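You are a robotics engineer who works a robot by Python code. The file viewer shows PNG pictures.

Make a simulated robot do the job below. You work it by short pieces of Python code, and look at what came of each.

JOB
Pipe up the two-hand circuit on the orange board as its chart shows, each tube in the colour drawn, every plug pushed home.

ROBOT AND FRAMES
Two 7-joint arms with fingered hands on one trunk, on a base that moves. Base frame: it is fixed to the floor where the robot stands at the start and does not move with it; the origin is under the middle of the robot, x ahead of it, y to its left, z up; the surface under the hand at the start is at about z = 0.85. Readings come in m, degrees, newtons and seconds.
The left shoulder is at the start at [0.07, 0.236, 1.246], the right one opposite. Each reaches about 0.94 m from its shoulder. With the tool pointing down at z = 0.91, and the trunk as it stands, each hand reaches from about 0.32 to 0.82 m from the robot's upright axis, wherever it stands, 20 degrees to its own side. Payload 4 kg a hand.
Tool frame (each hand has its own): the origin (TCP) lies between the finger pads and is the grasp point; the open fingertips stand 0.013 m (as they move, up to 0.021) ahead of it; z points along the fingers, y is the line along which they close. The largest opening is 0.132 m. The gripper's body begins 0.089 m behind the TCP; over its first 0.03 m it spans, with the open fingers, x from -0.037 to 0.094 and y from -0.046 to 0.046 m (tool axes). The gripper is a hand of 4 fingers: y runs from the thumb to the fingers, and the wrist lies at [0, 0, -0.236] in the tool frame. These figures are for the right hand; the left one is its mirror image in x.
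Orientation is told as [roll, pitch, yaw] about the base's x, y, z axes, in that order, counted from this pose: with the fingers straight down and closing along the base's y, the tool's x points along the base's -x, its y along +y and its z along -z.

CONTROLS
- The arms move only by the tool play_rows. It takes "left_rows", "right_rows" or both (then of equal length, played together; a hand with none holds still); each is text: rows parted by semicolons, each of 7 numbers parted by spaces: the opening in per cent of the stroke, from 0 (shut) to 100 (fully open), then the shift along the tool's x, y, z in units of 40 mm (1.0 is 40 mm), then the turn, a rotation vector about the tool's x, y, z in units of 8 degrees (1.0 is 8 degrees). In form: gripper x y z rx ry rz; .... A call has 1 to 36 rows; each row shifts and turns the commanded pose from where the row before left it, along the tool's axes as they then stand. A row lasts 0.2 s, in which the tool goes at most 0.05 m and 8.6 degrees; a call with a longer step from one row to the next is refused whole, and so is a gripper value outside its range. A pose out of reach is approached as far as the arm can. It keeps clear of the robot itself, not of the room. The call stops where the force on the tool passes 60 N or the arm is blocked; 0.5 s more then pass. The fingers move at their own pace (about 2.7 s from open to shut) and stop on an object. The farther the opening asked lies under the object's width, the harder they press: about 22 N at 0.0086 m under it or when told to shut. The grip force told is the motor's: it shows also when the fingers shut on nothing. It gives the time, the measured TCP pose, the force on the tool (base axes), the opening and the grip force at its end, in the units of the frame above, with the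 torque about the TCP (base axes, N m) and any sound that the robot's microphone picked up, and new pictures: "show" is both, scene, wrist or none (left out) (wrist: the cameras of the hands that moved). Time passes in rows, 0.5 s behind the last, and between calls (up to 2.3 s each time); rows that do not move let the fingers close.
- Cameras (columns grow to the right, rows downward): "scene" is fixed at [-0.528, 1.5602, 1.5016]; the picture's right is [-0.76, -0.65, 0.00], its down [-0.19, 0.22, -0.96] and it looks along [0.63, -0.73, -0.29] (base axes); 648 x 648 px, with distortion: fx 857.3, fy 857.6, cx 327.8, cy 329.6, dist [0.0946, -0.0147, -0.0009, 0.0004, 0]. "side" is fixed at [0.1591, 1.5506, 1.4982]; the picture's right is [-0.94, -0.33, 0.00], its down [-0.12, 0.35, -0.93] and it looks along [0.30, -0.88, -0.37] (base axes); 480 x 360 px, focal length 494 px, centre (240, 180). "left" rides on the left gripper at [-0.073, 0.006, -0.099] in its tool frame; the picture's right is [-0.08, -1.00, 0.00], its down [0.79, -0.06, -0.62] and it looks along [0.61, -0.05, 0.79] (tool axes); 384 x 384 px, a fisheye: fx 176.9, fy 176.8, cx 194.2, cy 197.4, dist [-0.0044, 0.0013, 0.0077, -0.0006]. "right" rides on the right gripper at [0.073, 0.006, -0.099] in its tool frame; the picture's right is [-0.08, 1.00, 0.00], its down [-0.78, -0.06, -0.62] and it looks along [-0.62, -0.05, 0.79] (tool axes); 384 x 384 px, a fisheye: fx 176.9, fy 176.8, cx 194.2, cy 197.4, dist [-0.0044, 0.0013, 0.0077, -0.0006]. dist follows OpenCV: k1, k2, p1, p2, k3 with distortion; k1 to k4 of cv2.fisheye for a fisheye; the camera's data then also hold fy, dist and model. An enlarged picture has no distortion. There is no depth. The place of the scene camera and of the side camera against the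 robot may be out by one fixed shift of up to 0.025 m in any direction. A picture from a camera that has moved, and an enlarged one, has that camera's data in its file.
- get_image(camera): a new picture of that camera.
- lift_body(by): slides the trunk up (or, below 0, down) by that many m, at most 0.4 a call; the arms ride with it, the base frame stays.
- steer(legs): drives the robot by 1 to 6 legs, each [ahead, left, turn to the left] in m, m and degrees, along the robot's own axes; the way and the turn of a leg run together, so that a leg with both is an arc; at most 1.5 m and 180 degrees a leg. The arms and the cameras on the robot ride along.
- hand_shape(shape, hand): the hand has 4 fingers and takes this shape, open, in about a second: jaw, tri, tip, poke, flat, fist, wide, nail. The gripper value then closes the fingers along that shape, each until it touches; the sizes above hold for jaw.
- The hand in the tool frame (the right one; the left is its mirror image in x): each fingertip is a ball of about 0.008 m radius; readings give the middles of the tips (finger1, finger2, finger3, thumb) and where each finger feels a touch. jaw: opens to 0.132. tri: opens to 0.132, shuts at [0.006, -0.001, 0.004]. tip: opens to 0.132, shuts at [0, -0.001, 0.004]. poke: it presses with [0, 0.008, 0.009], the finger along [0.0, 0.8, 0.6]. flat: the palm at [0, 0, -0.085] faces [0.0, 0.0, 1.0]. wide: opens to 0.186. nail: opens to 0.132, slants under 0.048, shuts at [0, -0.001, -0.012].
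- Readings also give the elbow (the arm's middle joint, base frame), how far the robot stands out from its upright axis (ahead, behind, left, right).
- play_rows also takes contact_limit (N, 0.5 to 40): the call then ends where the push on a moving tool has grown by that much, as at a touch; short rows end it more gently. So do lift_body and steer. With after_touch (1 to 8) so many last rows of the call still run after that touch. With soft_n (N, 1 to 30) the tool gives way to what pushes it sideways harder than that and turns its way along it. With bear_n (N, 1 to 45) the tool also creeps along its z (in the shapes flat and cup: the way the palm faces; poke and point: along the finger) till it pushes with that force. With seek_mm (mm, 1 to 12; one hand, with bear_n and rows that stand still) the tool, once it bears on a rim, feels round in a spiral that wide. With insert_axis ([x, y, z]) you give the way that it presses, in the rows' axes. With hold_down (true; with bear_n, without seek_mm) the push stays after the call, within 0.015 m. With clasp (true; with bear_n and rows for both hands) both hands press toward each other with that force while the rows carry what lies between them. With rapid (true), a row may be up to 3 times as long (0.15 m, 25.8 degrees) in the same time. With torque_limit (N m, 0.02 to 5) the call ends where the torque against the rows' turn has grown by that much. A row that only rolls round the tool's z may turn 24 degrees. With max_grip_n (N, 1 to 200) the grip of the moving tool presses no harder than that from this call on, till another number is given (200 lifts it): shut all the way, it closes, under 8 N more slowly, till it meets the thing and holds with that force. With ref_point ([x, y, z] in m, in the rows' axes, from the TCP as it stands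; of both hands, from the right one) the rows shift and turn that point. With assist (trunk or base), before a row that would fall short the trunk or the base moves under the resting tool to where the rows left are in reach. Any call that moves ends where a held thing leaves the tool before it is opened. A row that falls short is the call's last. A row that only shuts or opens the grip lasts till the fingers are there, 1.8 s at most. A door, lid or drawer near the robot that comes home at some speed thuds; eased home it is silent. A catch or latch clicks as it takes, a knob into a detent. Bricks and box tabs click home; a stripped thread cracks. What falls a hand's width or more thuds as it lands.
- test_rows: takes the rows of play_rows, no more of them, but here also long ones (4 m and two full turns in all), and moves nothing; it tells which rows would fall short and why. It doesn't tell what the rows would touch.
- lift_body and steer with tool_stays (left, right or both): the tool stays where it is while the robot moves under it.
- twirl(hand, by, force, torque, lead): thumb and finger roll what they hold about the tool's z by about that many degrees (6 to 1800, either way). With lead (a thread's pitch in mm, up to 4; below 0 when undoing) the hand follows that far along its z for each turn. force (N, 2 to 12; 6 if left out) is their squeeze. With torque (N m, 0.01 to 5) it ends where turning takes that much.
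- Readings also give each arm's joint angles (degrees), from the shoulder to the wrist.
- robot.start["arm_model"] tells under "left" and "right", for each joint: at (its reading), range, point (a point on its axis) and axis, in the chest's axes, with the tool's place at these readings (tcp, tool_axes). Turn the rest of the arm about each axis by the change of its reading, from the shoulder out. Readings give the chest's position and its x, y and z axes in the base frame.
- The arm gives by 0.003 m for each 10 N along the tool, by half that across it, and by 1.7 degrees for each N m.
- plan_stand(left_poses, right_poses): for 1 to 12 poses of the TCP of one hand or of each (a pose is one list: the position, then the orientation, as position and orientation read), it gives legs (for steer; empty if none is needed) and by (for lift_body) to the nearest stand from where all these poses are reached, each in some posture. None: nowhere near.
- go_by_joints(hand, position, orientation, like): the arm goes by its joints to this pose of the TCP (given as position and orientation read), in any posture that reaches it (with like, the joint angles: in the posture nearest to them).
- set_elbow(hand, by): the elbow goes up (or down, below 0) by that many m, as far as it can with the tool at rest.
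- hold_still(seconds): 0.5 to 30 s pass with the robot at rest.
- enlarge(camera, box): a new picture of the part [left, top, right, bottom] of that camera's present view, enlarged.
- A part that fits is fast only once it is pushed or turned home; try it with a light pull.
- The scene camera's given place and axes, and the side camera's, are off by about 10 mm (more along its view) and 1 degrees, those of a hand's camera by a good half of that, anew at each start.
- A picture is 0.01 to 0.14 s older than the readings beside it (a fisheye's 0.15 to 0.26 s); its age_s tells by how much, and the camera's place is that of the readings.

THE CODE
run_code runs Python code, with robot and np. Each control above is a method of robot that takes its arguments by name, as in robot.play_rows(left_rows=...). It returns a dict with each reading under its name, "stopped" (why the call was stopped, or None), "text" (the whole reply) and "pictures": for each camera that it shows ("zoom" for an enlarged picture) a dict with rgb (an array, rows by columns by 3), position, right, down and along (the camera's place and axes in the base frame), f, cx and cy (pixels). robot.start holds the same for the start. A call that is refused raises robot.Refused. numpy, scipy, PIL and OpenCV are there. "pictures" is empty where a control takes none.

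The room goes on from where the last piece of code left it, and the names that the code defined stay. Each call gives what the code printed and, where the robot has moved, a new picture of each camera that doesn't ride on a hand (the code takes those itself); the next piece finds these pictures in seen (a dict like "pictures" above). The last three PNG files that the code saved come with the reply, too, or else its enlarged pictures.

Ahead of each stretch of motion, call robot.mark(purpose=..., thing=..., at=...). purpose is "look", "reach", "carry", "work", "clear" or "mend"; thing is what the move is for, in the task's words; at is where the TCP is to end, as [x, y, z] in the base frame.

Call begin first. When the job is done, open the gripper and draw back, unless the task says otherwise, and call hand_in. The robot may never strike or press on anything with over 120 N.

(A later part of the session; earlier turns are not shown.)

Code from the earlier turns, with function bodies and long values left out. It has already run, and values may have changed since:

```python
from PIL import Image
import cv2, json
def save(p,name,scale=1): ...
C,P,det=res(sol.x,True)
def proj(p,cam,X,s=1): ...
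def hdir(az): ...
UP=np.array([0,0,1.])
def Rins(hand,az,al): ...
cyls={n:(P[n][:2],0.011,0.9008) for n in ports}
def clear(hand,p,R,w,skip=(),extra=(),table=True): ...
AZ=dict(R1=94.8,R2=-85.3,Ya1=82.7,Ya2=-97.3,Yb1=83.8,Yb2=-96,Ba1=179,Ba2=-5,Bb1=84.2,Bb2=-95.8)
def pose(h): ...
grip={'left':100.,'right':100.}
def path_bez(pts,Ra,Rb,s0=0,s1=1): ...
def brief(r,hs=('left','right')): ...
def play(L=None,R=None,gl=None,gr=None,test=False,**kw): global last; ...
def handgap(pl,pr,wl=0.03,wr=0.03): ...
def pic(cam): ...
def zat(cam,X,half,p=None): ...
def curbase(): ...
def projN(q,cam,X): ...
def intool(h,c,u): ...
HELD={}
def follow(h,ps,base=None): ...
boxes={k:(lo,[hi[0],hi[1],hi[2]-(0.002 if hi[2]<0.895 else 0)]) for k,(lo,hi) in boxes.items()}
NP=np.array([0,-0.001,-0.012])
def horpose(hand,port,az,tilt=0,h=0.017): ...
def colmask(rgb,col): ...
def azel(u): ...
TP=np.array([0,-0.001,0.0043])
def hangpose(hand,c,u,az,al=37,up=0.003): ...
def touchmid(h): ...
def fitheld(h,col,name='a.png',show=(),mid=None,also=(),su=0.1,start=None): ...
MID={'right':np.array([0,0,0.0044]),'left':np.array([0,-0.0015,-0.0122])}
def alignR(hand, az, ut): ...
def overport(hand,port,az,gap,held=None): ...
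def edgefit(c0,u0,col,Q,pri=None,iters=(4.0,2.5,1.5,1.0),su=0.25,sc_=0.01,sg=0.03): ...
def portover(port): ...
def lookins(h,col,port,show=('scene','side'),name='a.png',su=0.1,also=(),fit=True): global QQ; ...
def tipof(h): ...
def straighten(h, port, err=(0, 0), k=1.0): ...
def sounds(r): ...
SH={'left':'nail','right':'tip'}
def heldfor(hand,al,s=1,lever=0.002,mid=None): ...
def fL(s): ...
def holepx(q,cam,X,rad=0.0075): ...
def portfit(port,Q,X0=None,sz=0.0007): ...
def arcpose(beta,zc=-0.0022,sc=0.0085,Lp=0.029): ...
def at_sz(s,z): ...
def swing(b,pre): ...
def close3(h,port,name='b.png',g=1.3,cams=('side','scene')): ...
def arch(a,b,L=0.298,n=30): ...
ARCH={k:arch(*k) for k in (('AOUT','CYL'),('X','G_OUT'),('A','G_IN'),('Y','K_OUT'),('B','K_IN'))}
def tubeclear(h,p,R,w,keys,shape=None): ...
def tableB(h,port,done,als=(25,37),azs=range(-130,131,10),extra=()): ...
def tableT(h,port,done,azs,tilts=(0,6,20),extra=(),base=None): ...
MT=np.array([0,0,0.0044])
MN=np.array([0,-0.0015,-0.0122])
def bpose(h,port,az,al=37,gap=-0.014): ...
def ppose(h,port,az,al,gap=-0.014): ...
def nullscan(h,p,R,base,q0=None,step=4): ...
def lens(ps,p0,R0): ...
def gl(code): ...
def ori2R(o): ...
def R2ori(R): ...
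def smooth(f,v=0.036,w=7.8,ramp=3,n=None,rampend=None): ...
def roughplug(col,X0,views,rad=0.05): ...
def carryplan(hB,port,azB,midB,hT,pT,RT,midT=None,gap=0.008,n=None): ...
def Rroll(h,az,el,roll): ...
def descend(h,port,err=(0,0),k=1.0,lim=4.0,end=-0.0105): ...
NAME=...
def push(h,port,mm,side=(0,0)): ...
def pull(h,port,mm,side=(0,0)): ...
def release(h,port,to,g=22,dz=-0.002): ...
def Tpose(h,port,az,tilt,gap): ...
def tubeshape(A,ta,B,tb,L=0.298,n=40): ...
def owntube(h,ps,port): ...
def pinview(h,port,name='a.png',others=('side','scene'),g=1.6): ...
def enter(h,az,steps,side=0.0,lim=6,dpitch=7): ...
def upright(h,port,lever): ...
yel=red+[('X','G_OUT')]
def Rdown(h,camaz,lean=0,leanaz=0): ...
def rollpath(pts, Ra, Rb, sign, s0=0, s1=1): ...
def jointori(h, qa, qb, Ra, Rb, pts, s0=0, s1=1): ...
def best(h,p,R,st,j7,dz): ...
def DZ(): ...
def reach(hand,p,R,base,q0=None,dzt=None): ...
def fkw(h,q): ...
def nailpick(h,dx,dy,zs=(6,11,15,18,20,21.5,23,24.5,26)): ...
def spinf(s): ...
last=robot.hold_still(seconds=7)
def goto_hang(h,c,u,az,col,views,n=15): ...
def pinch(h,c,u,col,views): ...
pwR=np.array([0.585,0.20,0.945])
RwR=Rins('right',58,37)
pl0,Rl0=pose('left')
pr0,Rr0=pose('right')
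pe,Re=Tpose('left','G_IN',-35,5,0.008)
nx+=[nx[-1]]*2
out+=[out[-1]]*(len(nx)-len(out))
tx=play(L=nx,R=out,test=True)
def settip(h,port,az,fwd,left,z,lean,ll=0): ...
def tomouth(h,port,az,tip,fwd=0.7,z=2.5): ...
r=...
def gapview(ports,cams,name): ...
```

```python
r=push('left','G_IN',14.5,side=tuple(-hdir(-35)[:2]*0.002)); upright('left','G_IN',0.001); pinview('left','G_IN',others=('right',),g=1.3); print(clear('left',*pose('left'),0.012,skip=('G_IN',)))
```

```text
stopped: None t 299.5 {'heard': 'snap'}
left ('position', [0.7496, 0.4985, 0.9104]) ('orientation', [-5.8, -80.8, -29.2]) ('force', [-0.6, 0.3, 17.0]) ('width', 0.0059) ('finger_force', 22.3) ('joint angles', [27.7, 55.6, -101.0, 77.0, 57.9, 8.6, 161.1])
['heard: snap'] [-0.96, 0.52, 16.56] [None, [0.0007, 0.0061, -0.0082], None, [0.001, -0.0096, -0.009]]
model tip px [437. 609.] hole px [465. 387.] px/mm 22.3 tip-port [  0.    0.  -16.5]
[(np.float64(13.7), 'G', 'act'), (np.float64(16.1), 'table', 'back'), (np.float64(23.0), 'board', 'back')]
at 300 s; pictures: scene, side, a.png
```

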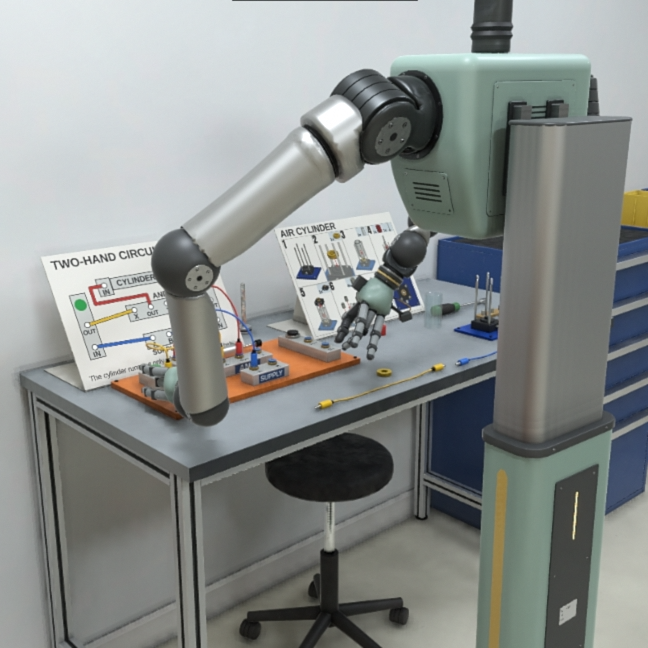

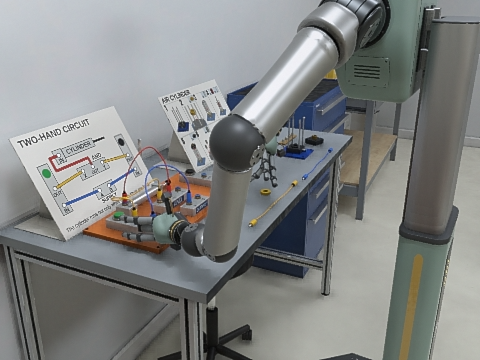

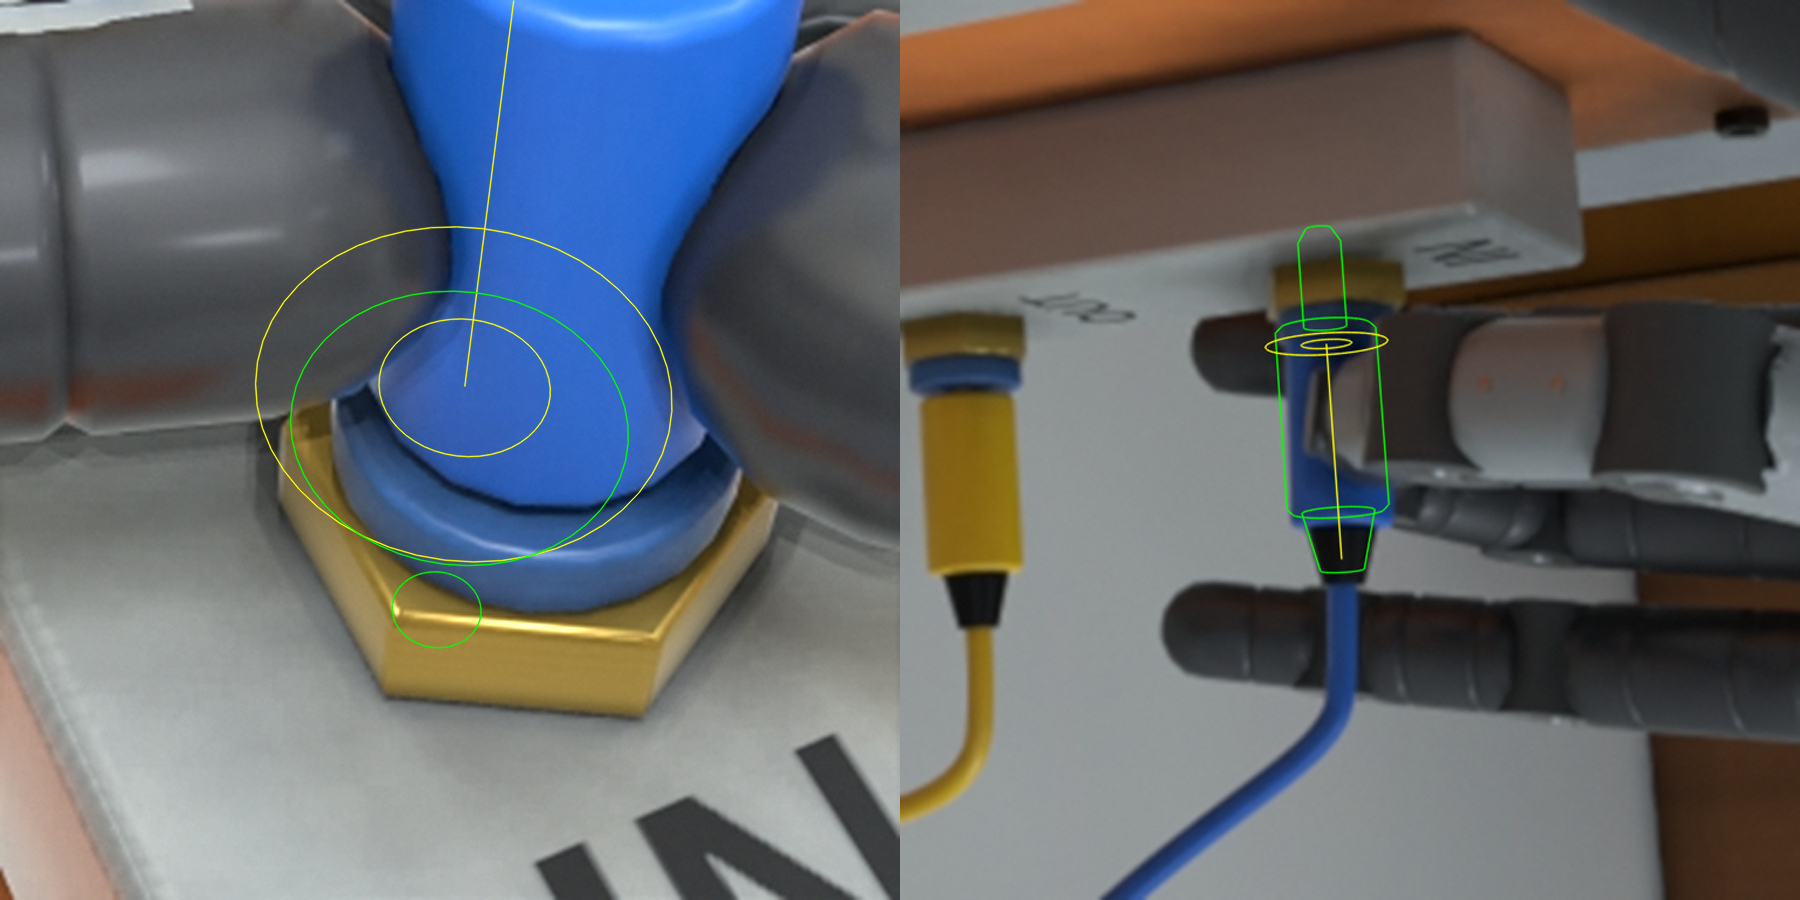

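```python
r=pull('left','G_IN',10); plugged=['AOUT','CYL','X','G_OUT','A','G_IN']
done=yel+[('A','G_IN')]
SH['left']='nail'
for az in range(-110,-39,10):
    o=[]
    for tl in (15,30,45):
        p,R=horpose('left','G_OUT',az,tl,h=0.017); c=clear('left',p,R,0.024,skip=('G_OUT',))[0]
        o.append((tl,float(c[0]),c[1],c[2],tubeclear('left',p,R,0.024,done[2:])[0],int(reach('left',p,R,curbase(),q0=last['left_joint angles'])[0])))
    print(az,o)
tableB('left','G_OUT',[('A','G_IN'),('AOUT','CYL')],azs=range(-130,-29,10),als=(25,37),extra=('X',))
```

```text
stopped: None t 301.0 {}
left ('position', [0.7497, 0.4993, 0.9128]) ('orientation', [-6.1, -80.1, -28.9]) ('force', [2.3, -1.7, -4.7]) ('width', 0.0047) ('finger_force', 22.1) ('joint angles', [27.9, 56.7, -101.0, 78.9, 57.2, 8.3, 160.3])
[] [2.64, -1.66, -4.18]
-110 [(15, -1.9, 'green', 'idle', 22, -62), (30, 2.2, 'green', 'idle', 19, -26), (45, 3.4, 'plugG_OUT', 'tip', 16, 18)]
-100 [(15, 0.7, 'G', 'idle', 15, -39), (30, 3.5, 'plugG_OUT', 'tip', 13, 8), (45, 3.4, 'plugG_OUT', 'tip', 10, 34)]
-90 [(15, 0.1, 'plugG_IN', 'act', 9, -15), (30, -1.6, 'plugG_IN', 'act', 5, 33), (45, -4.0, 'plugG_IN', 'act', 2, 42)]
-80 [(15, -7.9, 'plugG_IN', 'act', 2, 27), (30, -9.1, 'plugG_IN', 'act', -3, 48), (45, -12.8, 'plugG_IN', 'act', -6, 47)]
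-70 [(15, -16.7, 'plugG_IN', 'act', -6, 41), (30, -18.7, 'plugG_IN', 'act', -13, 41), (45, -13.3, 'plugG_IN', 'act', -13, 40)]
-60 [(15, -16.5, 'plugG_IN', 'act', -6, 35), (30, -14.3, 'plugG_IN', 'act', -8, 33), (45, -8.5, 'plugG_IN', 'act', -12, 32)]
-50 [(15, -12.4, 'plugG_IN', 'act', -6, 30), (30, -9.3, 'plugG_IN', 'act', -9, 27), (45, 0.4, 'plugG_IN', 'act', -9, 25)]
-40 [(15, -8.7, 'plugG_IN', 'act', -3, 27), (30, -5.3, 'plugG_IN', 'act', -7, 23), (45, 3.4, 'plugG_OUT', 'tip', -10, 19)]
at 301 s; pictures: scene, side
```

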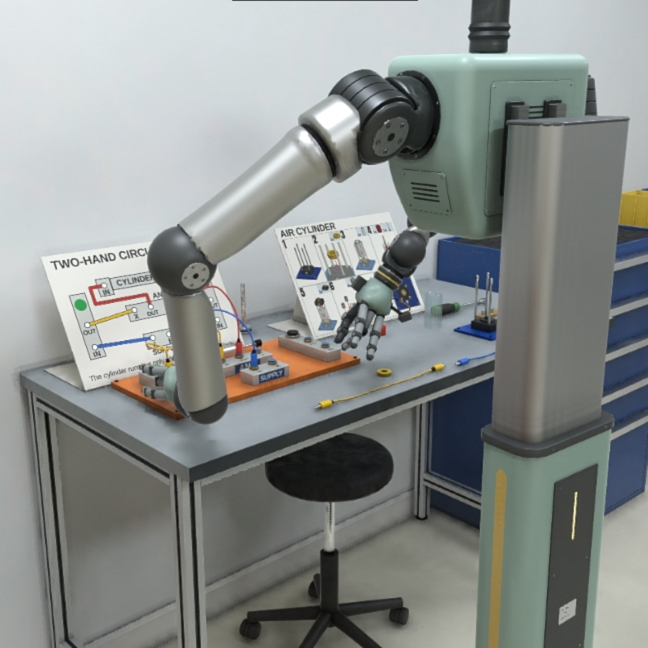

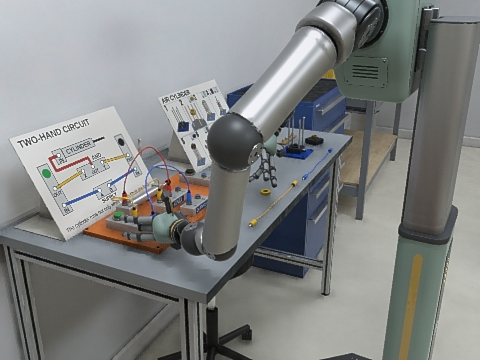

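```python
def gapmeas(port,cam,half=8):
    q=zat(cam,P[port]+UP*0.012,half); im=q['rgb']; s_=900/im.shape[0]
    im=np.clip(cv2.resize(im,None,fx=s_,fy=s_,interpolation=cv2.INTER_CUBIC)*1.4,0,255).astype(np.uint8); W=im.shape[1]
    pxmm=np.linalg.norm(proj(q,cam,P[port]+UP*0.001)-proj(q,cam,P[port]))*s_; print(port,cam,'px/mm vertical %.2f'%pxmm, im.shape)
    im=im[:,(W-900)//2:(W+900)//2]
    return im[::-1,::-1] if q['down'][2]>0 else im
Image.fromarray(np.hstack([gapmeas('G_OUT','right',10),gapmeas('A','right',16)])).save('a.png')
```

```text
G_OUT right px/mm vertical 6.70 (900, 900, 3)
A right px/mm vertical 10.00 (900, 900, 3)
at 301 s; pictures: a.png
```

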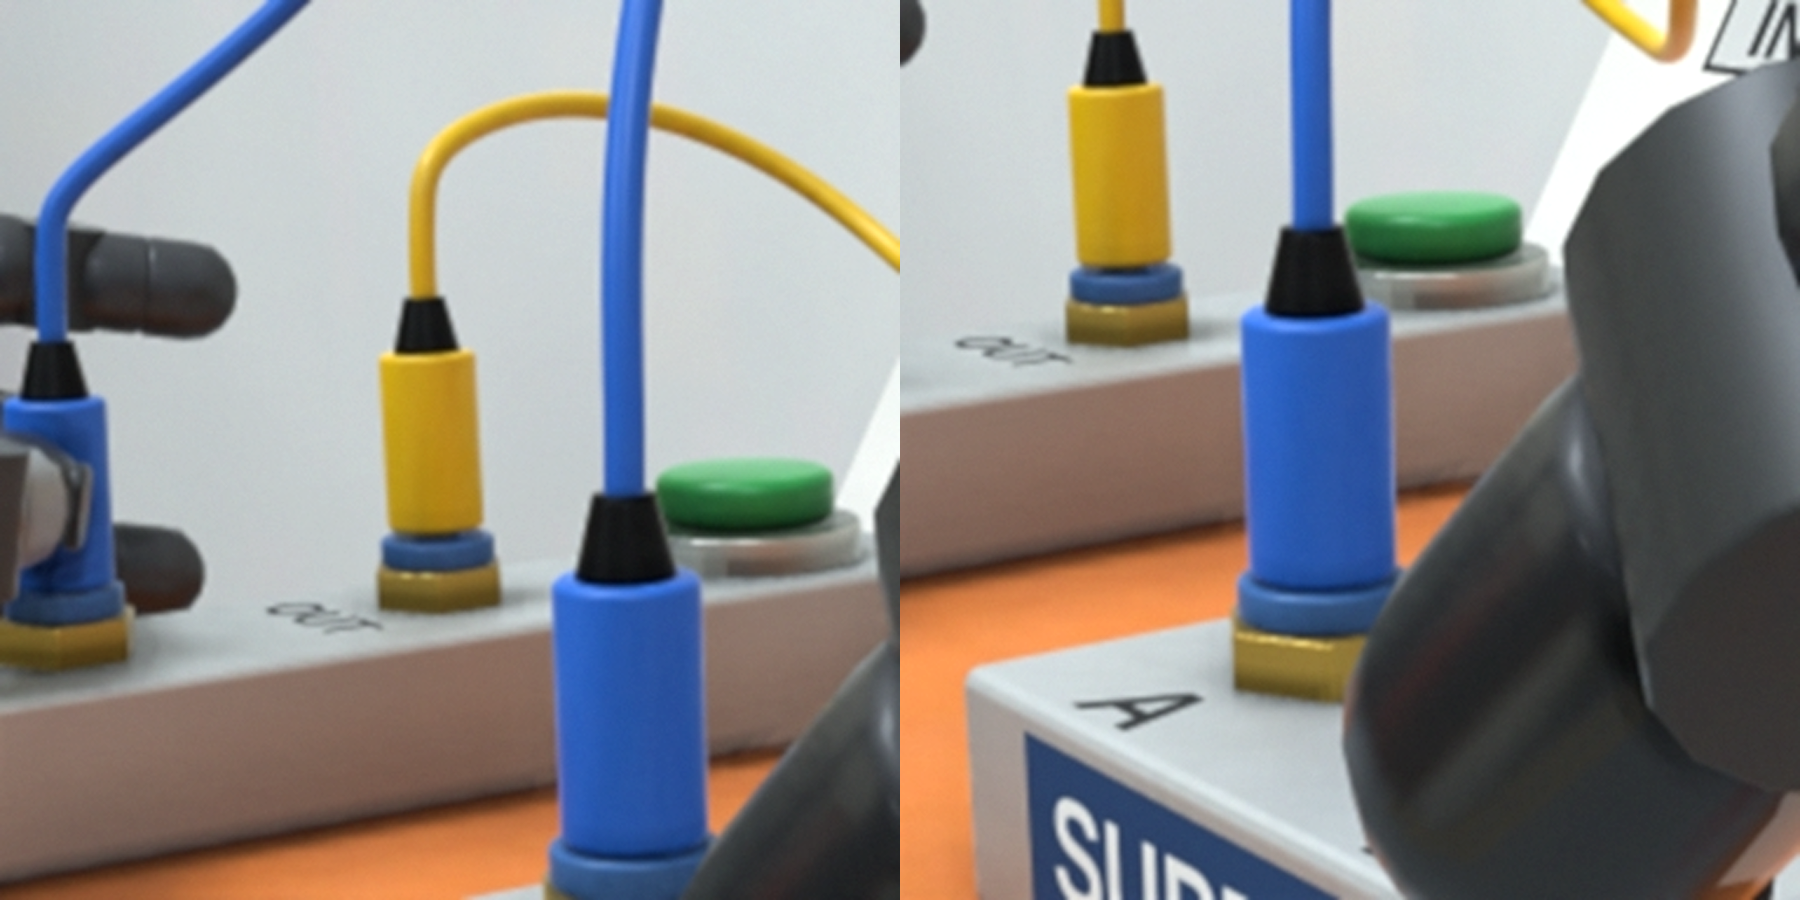

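```python
pwL=np.array([0.645,0.55,1.03]); RwL=Rins('left',-10,25)
m_,qb=reach('left',pwL,RwL,curbase(),q0=[70,60,-100,115,-40,0,70]); print(m_,qb.round(0))
pl0,Rl0=pose('left')
def outL(): 
    pl0,Rl0=pose('left'); return smooth(jointori('left',last['left_joint angles'],qb,Rl0,RwL,[pl0,pl0-Rl0[:,2]*0.09+UP*0.01,np.array([0.64,0.58,1.02]),pwL],0.2,1),ramp=4,rampend=2)
ps=outL(); print(len(ps),follow('left',ps),[float(clear('left',*x,0.026)[0][0]) for x in ps],[tubeclear('left',*x,0.026,done)[0] for x in ps]); tx=play(L=ps,test=True); print(tx[:200])
assert tx.startswith('every')
release('left','G_IN',pwL,g=19,dz=-0.002)
ps=outL(); r=play(L=ps); brief(r,('left',)); print(sounds(r))
save(zat('scene',np.array([0.80,0.42,0.97]),75),'a.png',1.5); save(zat('side',np.array([0.80,0.42,0.97]),55),'b.png',2); save(pic('left'),'c.png',2.5)
```

```text
10.842294139499984 [ 65.  83. -90. 133. -54. -36.  38.]
27 ([25, 35, 41, 37, 32, 28, 27, 27, 30, 30, 29, 28, 26, 25, 24, 23, 21, 20, 19, 18, 17, 15, 14, 13, 12, 11, 11], array([ 22.,  80., -42., 133., -61., -37.,  36.])) [5.9, 12.9, 29.2, 52.6, 66.7, 75.6, 82.4, 88.0, 92.6, 96.5, 99.9, 102.9, 105.7, 108.3, 110.7, 113.0, 115.3, 117.5, 119.7, 121.9, 124.1, 126.2, 128.3, 130.4, 132.3, 133.6, 133.9] [18, 22, 35, 59, 71, 78, 83, 87, 89, 91, 92, 87, 80, 73, 68, 63, 60, 60, 60, 56, 54, 55, 58, 64, 71, 77, 78]
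every row is in reach
left fingertips at the last pose, as now bent (base frame): [[0.611, 0.478, 1.018], [0.638, 0.54, 1.039], [0.652, 0.471, 1.037], [0.641, 0.565, 1.042]]
stopped: None t 302.9 {}
left ('position', [0.7467, 0.4992, 0.9105]) ('orientation', [-5.7, -80.0, -29.2]) ('force', [-0.5, 0.2, 0.0]) ('width', 0.0248) ('finger_force', 0.0) ('joint angles', [27.6, 56.5, -100.9, 78.5, 57.3, 8.4, 160.4])
stopped: None t 309.2 {}
left ('position', [0.6469, 0.5519, 1.0301]) ('orientation', [-0.2, 25.2, 169.9]) ('force', [0.0, -0.3, 0.1]) ('width', 0.0248) ('finger_force', 0.1) ('joint angles', [54.9, 83.8, -78.0, 134.3, -54.9, -36.1, 38.1])
[]
at 309 s; pictures: scene, side, a.png, b.png, c.png
```

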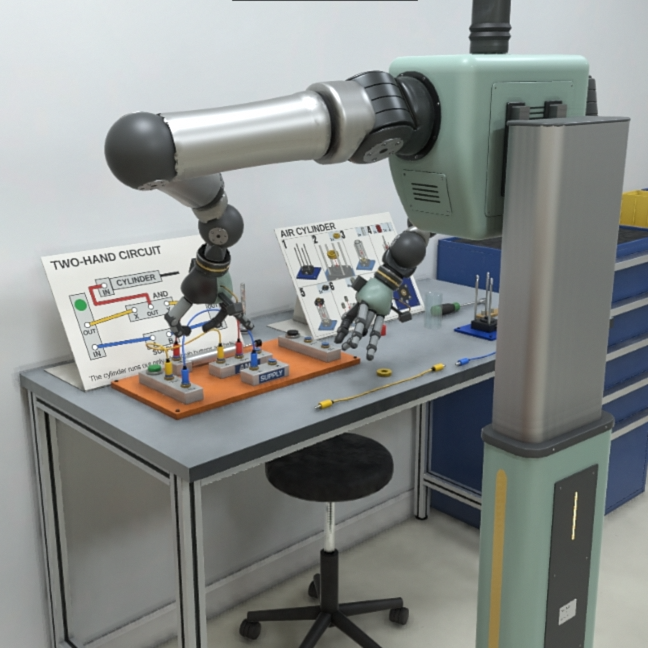

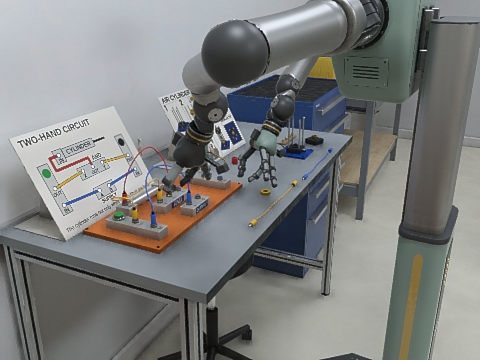

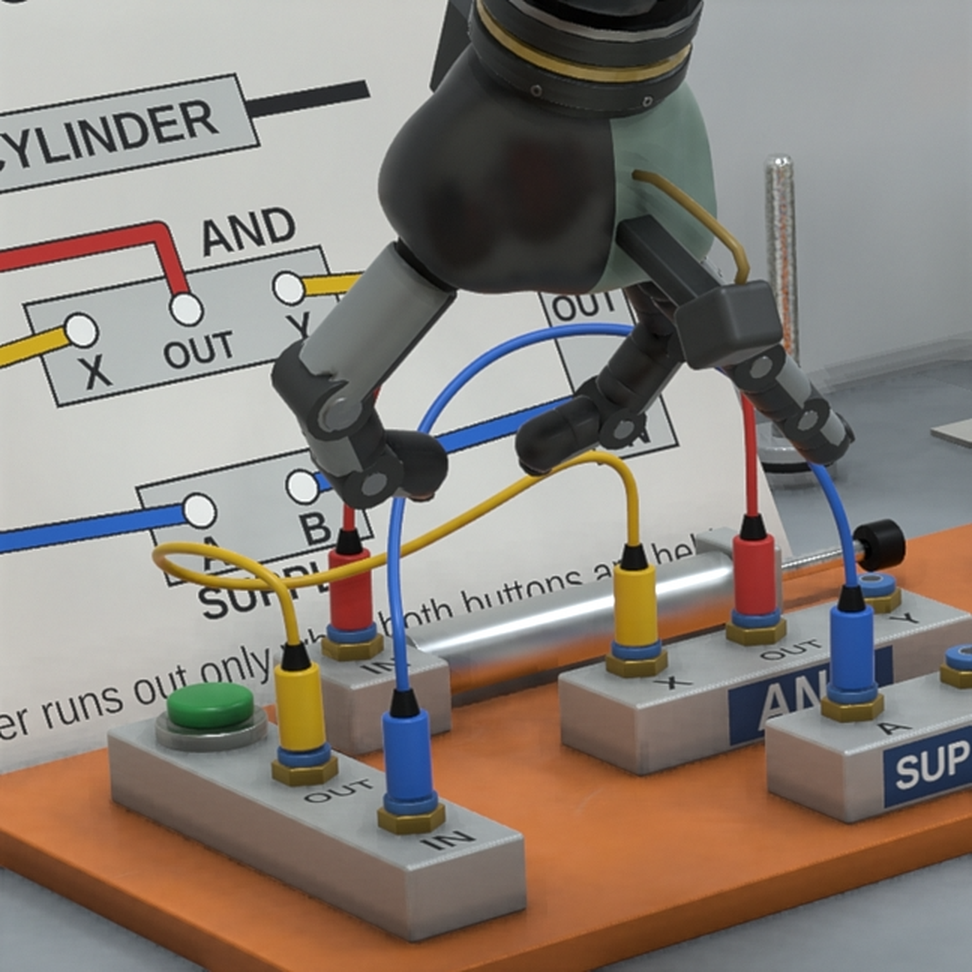

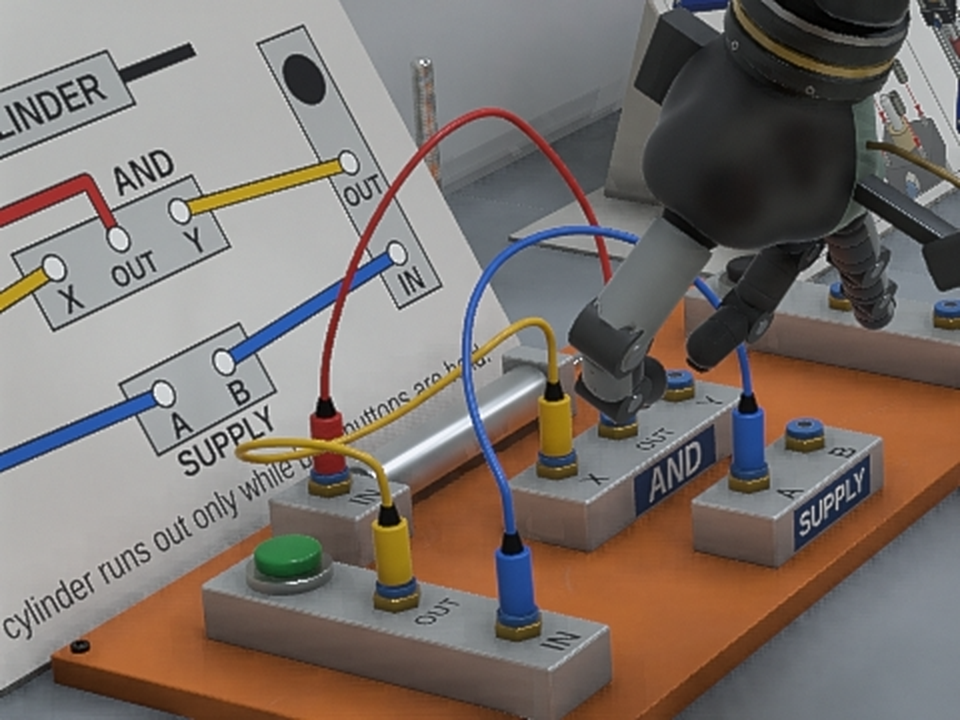

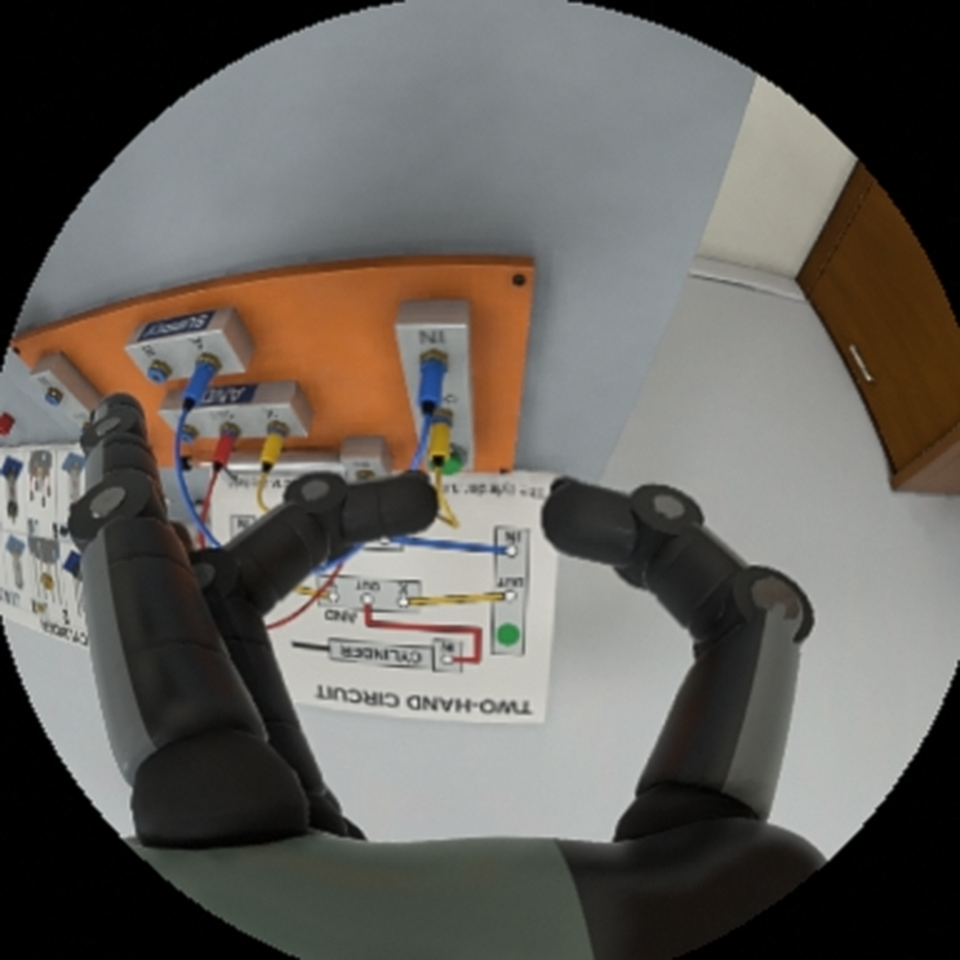

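```python
names=['play','smooth','path_lin','path_bez','rollpath','jointori','hdir','Rpick','Rins','Rdown','nailpose','horpose','hangpose','overport','bpose','Tpose','heldfor','intool','tipof']
names=['clear','minclear','handgap','tubeclear','tableB','tableT','reach','reach2','follow','nullscan','curbase','pic','zat','save','mosaic','findplug','roughplug','fitplug','fitheld']
names=['lookins','close3','pinview','gapview','gapmeas','tipsover','nailpick','goto_hang','pinch','carryplan','descend','push','pull','release','settip','tomouth','enter','upright','owntube','brief','lens']
print({k:(np.round(v,4),AZ.get(k)) for k,v in P.items() if k[0] in 'YB' and len(k)==3})
print(cyls); print(boxes); print(plugged, SH, MID, grip, NP, TP, MT, MN)
save(pic('scene'),'a.png',2); save(pic('side'),'b.png',2.5)
```

```text
{'Ba1': (array([0.5611, 0.6144, 0.8575]), 179), 'Ba2': (array([0.8999, 0.6057, 0.8577]), -5), 'Bb1': (array([ 0.4548, -0.0758,  0.8576]), 84.2), 'Bb2': (array([ 0.4194, -0.4131,  0.8576]), -95.8), 'Ya1': (array([0.5201, 0.333 , 0.8576]), 82.7), 'Ya2': (array([ 0.4758, -0.003 ,  0.8577]), -97.3), 'Yb1': (array([0.6039, 0.1094, 0.8577]), 83.8), 'Yb2': (array([ 0.5661, -0.2238,  0.8578]), np.float64(-96.47495431914096))}
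{'G_OUT': (array([0.8023, 0.4946]), 0.011, 0.8997), 'G_IN': (array([0.7425, 0.5015]), 0.011, 0.8997), 'CYL': (array([0.8877, 0.4041]), 0.011, 0.8997), 'X': (array([0.8012, 0.3536]), 0.011, 0.8997), 'AOUT': (array([0.7955, 0.3039]), 0.011, 0.8997), 'Y': (array([0.7898, 0.2542]), 0.011, 0.8997), 'A': (array([0.7138, 0.3385]), 0.011, 0.8997), 'B': (array([0.708 , 0.2888]), 0.011, 0.8997), 'K_OUT': (array([0.7588, 0.1167]), 0.011, 0.8997), 'K_IN': (array([0.6992, 0.1235]), 0.011, 0.8997), 'green': ([0.8576, 0.4967], 0.017, 0.905), 'black': ([0.8175, 0.1187], 0.017, 0.905), 'bush': ([0.747, -0.139], 0.013, 0.877), 'glass': ([0.69, -0.285], 0.025, 0.945), 'ring': ([0.556, 0.103], 0.018, 0.861), 'rods': ([0.556, -0.334], 0.036, 1.003), 'capb': ([0.556, -0.334], 0.045, 0.89), 'cap': ([0.511, -0.497], 0.045, 0.885), 'piston': ([1.04, 0.069], 0.02, 0.98)}
{'board': ([-0.01, -0.01, 0.8], [0.241, 0.49, 0.862]), 'K': ([0.017, 0.029, 0.8], [0.196, 0.071, 0.888]), 'G': ([0.017, 0.407, 0.8], [0.192, 0.45, 0.888]), 'SUP': ([0.011, 0.188, 0.8], [0.054, 0.288, 0.888]), 'AND': ([0.093, 0.166, 0.8], [0.14, 0.312, 0.888]), 'CYLb': ([0.172, 0.12, 0.8], [0.22, 0.37, 0.891]), 'chart': ([0.275, 0.1, 0.8], [0.5, 0.54, 0.9]), 'chart_b': ([0.31, 0.1, 0.8], [0.5, 0.54, 0.98]), 'chart_c': ([0.35, 0.1, 0.8], [0.5, 0.54, 1.12]), 'chart2': ([0.19, -0.47, 0.8], [0.4, -0.05, 0.92]), 'chart2b': ([0.22, -0.47, 0.8], [0.4, -0.05, 1.0]), 'chart2c': ([0.26, -0.47, 0.8], [0.4, -0.05, 1.12]), 'plate': ([-0.108, -0.49, 0.8], [0.012, -0.368, 0.86])}
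['AOUT', 'CYL', 'X', 'G_OUT', 'A', 'G_IN'] {'left': 'nail', 'right': 'tip'} {'right': array([0.    , 0.    , 0.0044]), 'left': array([ 0.    , -0.0015, -0.0122])} {'left': 19.0, 'right': 22.0} [ 0.    -0.001 -0.012] [ 0.     -0.001   0.0043] [0.     0.     0.0044] [ 0.     -0.0015 -0.0122]
at 309 s; pictures: a.png, b.png
```

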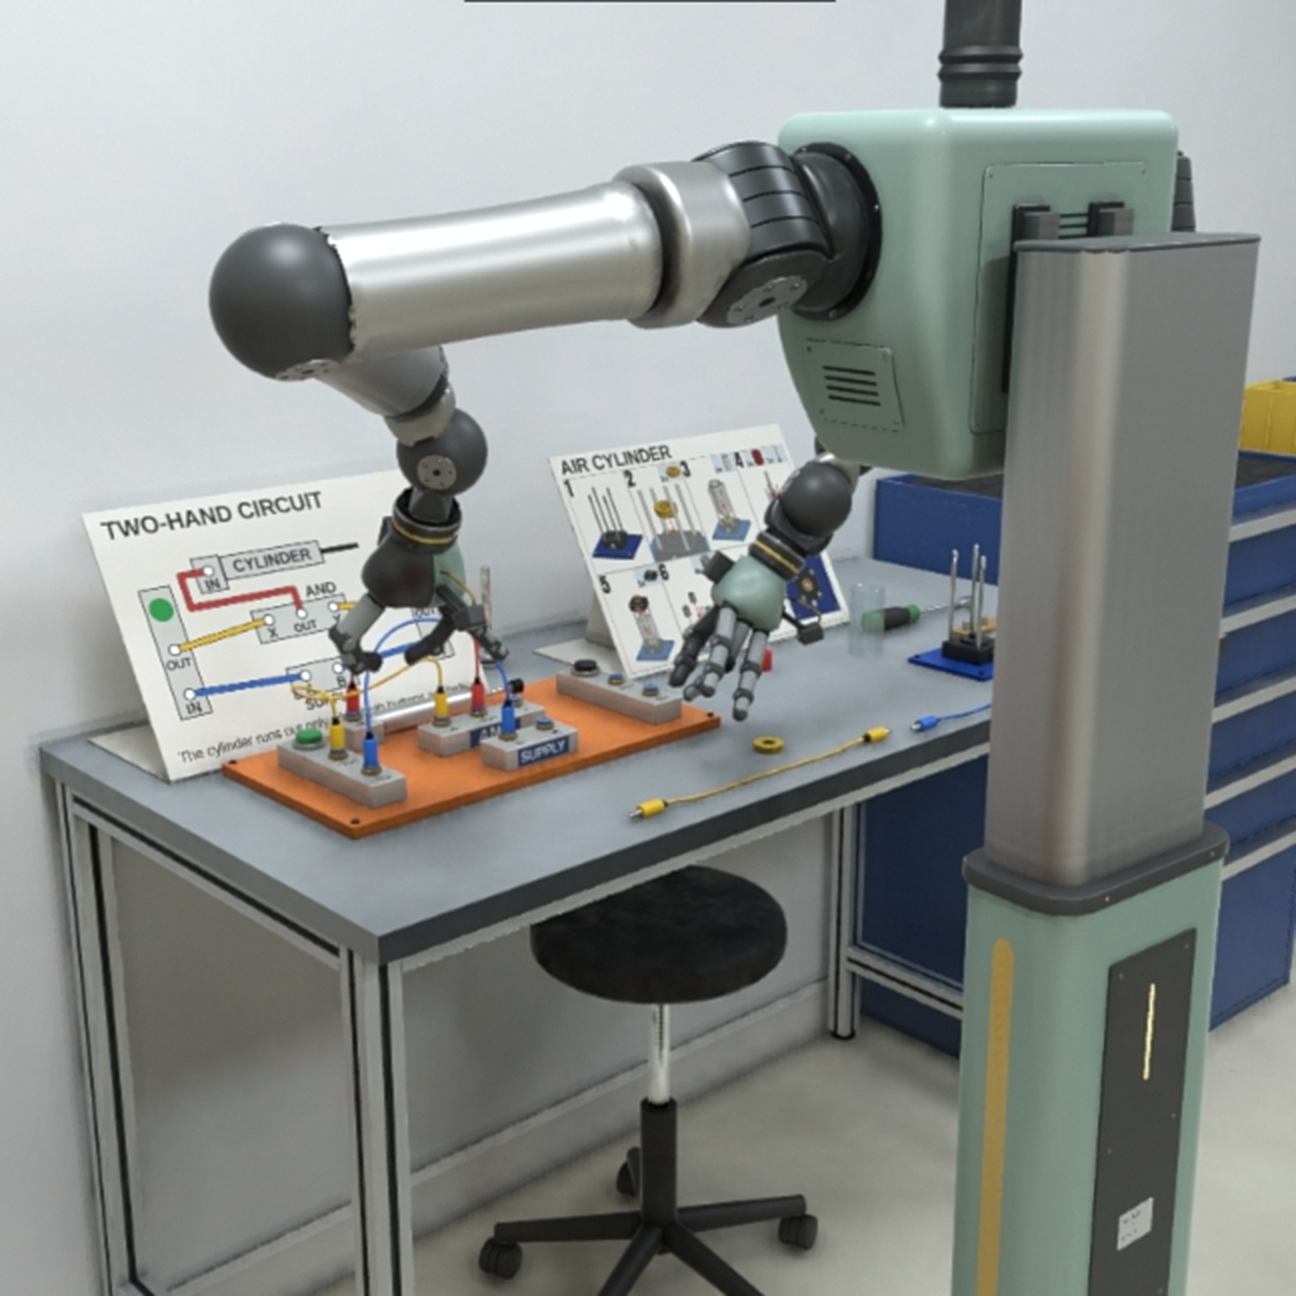

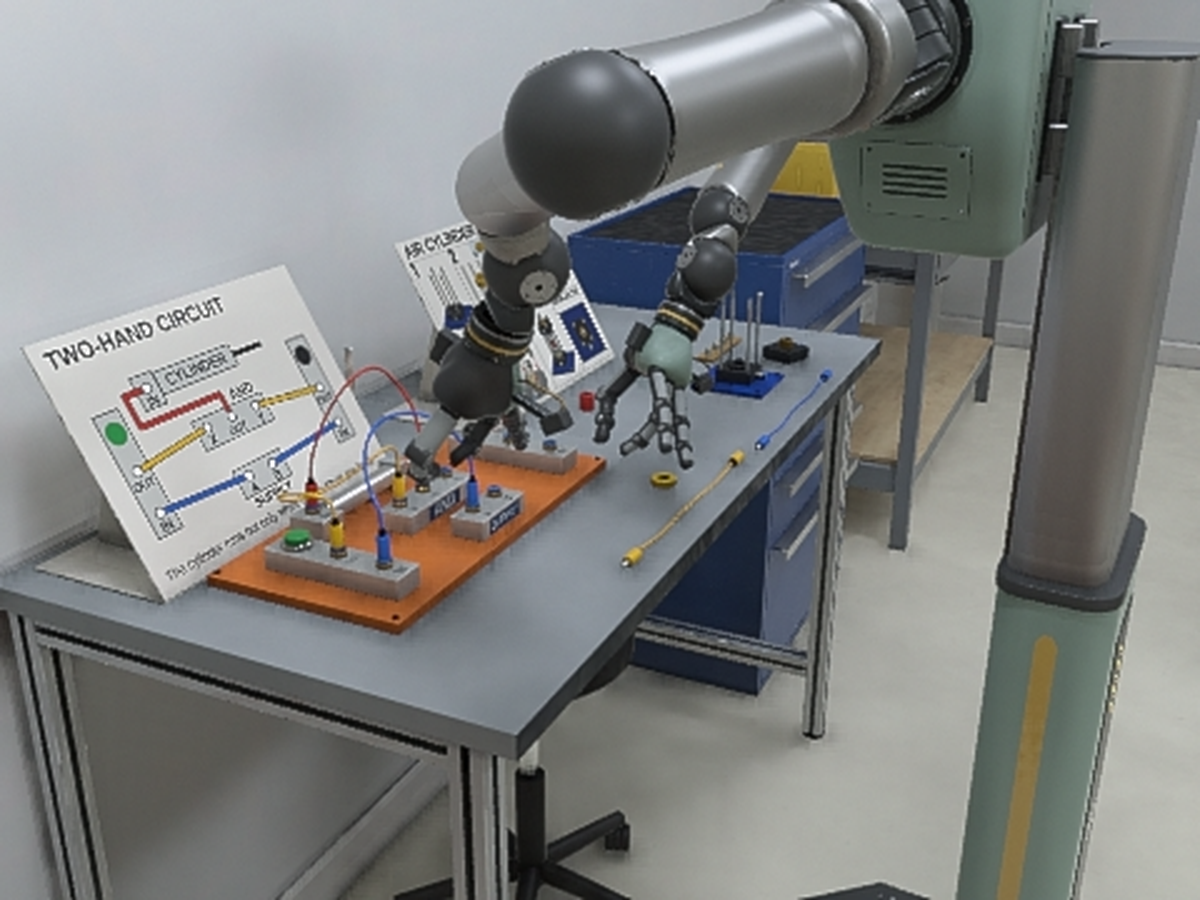

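```python
gapview(['G_OUT','G_IN','X','A','CYL'],['scene','side','left'],'a.png')
save(pic('left'),'b.png',2.5)
print({k:v for k,v in last.items() if k not in('pictures','text')})
```

```text
{'stopped': None, 't': 309.2, 'left_position': [0.6469, 0.5519, 1.0301], 'left_orientation': [-0.2, 25.2, 169.9], 'left_force': [0.0, -0.3, 0.1], 'left_wrist_torque': [-0.01, 0.03, -0.02], 'left_width': 0.0248, 'left_finger_force': 0.1, 'left_shape': 'nail', 'left_fingertips': [[-0.0234, 0.1029, -0.0119], [0.0005, 0.0205, -0.0116], [0.0232, 0.1023, -0.0124], [0.0001, -0.0223, -0.0133]], 'left_joint angles': [54.9, 83.8, -78.0, 134.3, -54.9, -36.1, 38.1], 'left_elbow': [0.3997, 0.8284, 1.3905], 'right_position': [0.5846, 0.1978, 0.9444], 'right_orientation': [-0.2, -37.2, 57.9], 'right_force': [-0.1, -0.2, 0.4], 'right_wrist_torque': [0.0, -0.02, 0.02], 'right_width': 0.0288, 'right_finger_force': 0.2, 'right_shape': 'tip', 'right_fingertips': [[0.0225, 0.0999, -0.0099], [0.0002, 0.0221, 0.0051], [-0.0223, 0.1013, -0.0124], [0.0003, -0.0238, 0.003]], 'right_joint angles': [78.3, 38.2, -125.2, 116.6, -13.2, -23.8, -12.9], 'right_elbow': [0.4398, -0.2014, 1.3489], "left joints allow a turn about the tool's z of": [210.0, -130.0], 'trunk travel left (down, up)': [-0.904, 0.036], 'robot x, y, heading': [0.1727, 0.2842, -9.8], 'stands out': [0.478, 0.288, 0.65, 0.509], 'chest position': [0.1745, 0.2831, 1.4248], 'chest axes': [[0.9848, -0.1737, -0.0027], [0.1737, 0.9848, -0.0008], [0.0028, 0.0004, 1.0]]}
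at 309 s; pictures: a.png, b.png
```

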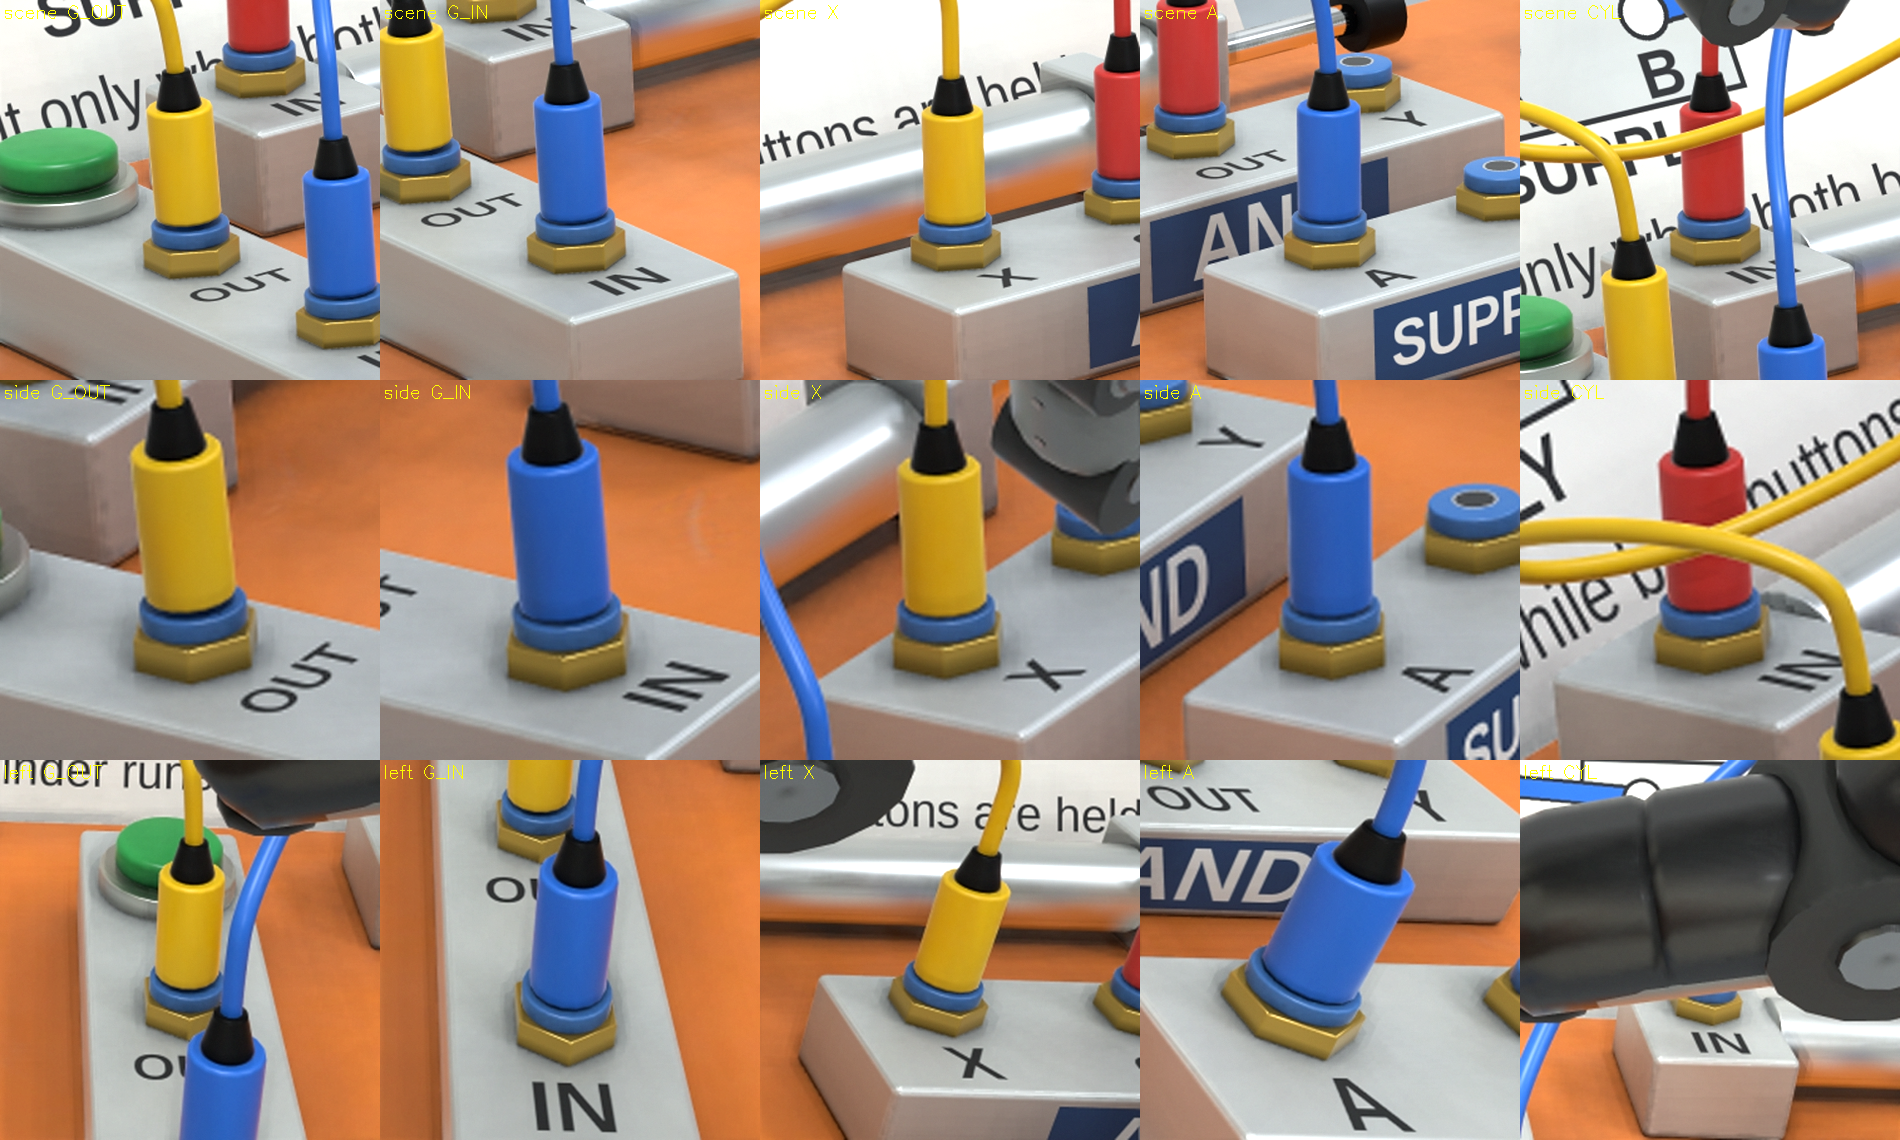

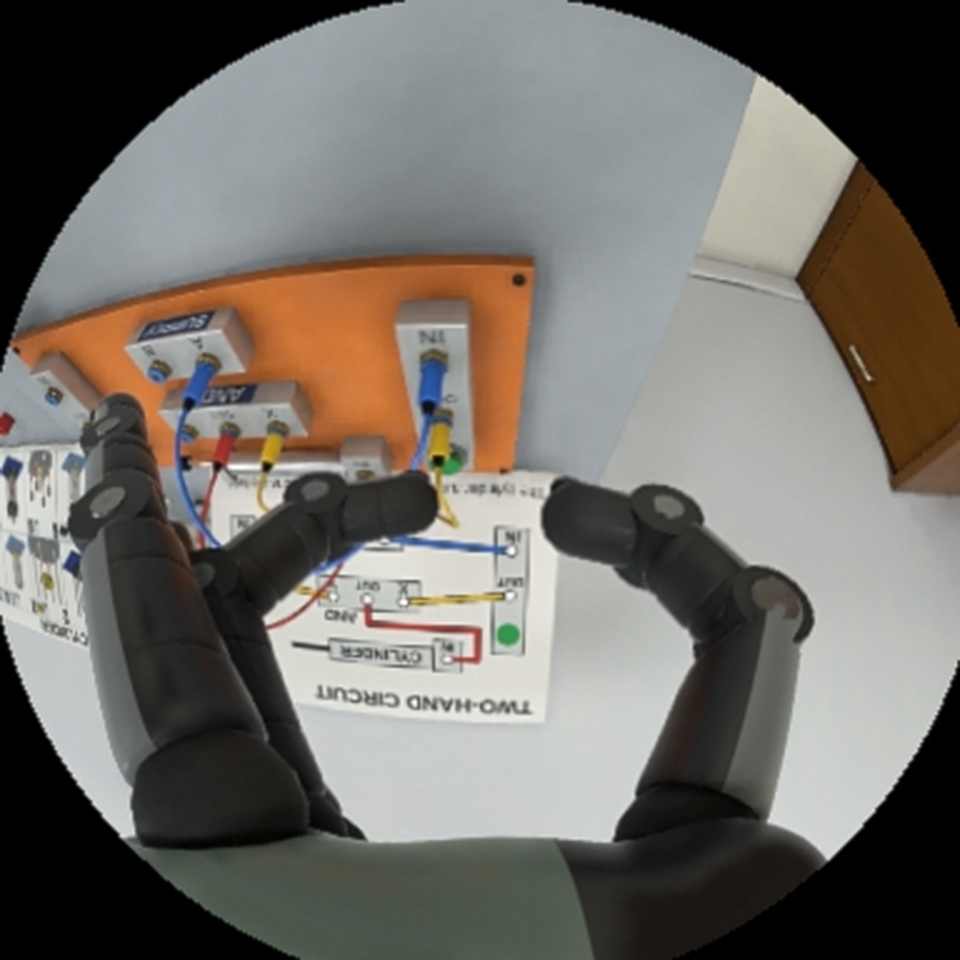

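```python
Xc=np.array([0.80,0.42,0.98])
TV={}
for cam,hf in (('scene',80),('side',75),('left',100),('right',100)):
    q=zat(cam,Xc,hf)
    if q is not None: TV[cam]=q; print(cam,q['rgb'].shape)
def drawtubes(TV,curves,name,size=900):
    t=[]
    for cam,q in TV.items():
        H,W=q['rgb'].shape[:2]; s=size/H; im=cv2.resize(q['rgb'],None,fx=s,fy=s,interpolation=cv2.INTER_CUBIC)
        for C in curves:
            U=(projN(q,cam,C)+0.5)*s-0.5
            for u in U[::1]:
                if np.all(np.abs(u)<5000): cv2.circle(im,(int(u[0]),int(u[1])),2,(0,255,0),-1)
        W2=im.shape[1]; t.append(im[:size,(W2-size)//2:(W2-size)//2+size])
    while len(t)%2: t.append(np.zeros_like(t[0]))
    Image.fromarray(np.vstack([np.hstack(t[i:i+2]) for i in range(0,len(t),2)])).save(name)
drawtubes(TV,[ARCH[k] for k in (('AOUT','CYL'),('X','G_OUT'),('A','G_IN'))],'a.png')
```

```text
scene (648, 648, 3)
side (360, 480, 3)
left (384, 384, 3)
right (384, 384, 3)
at 309 s; pictures: a.png
```

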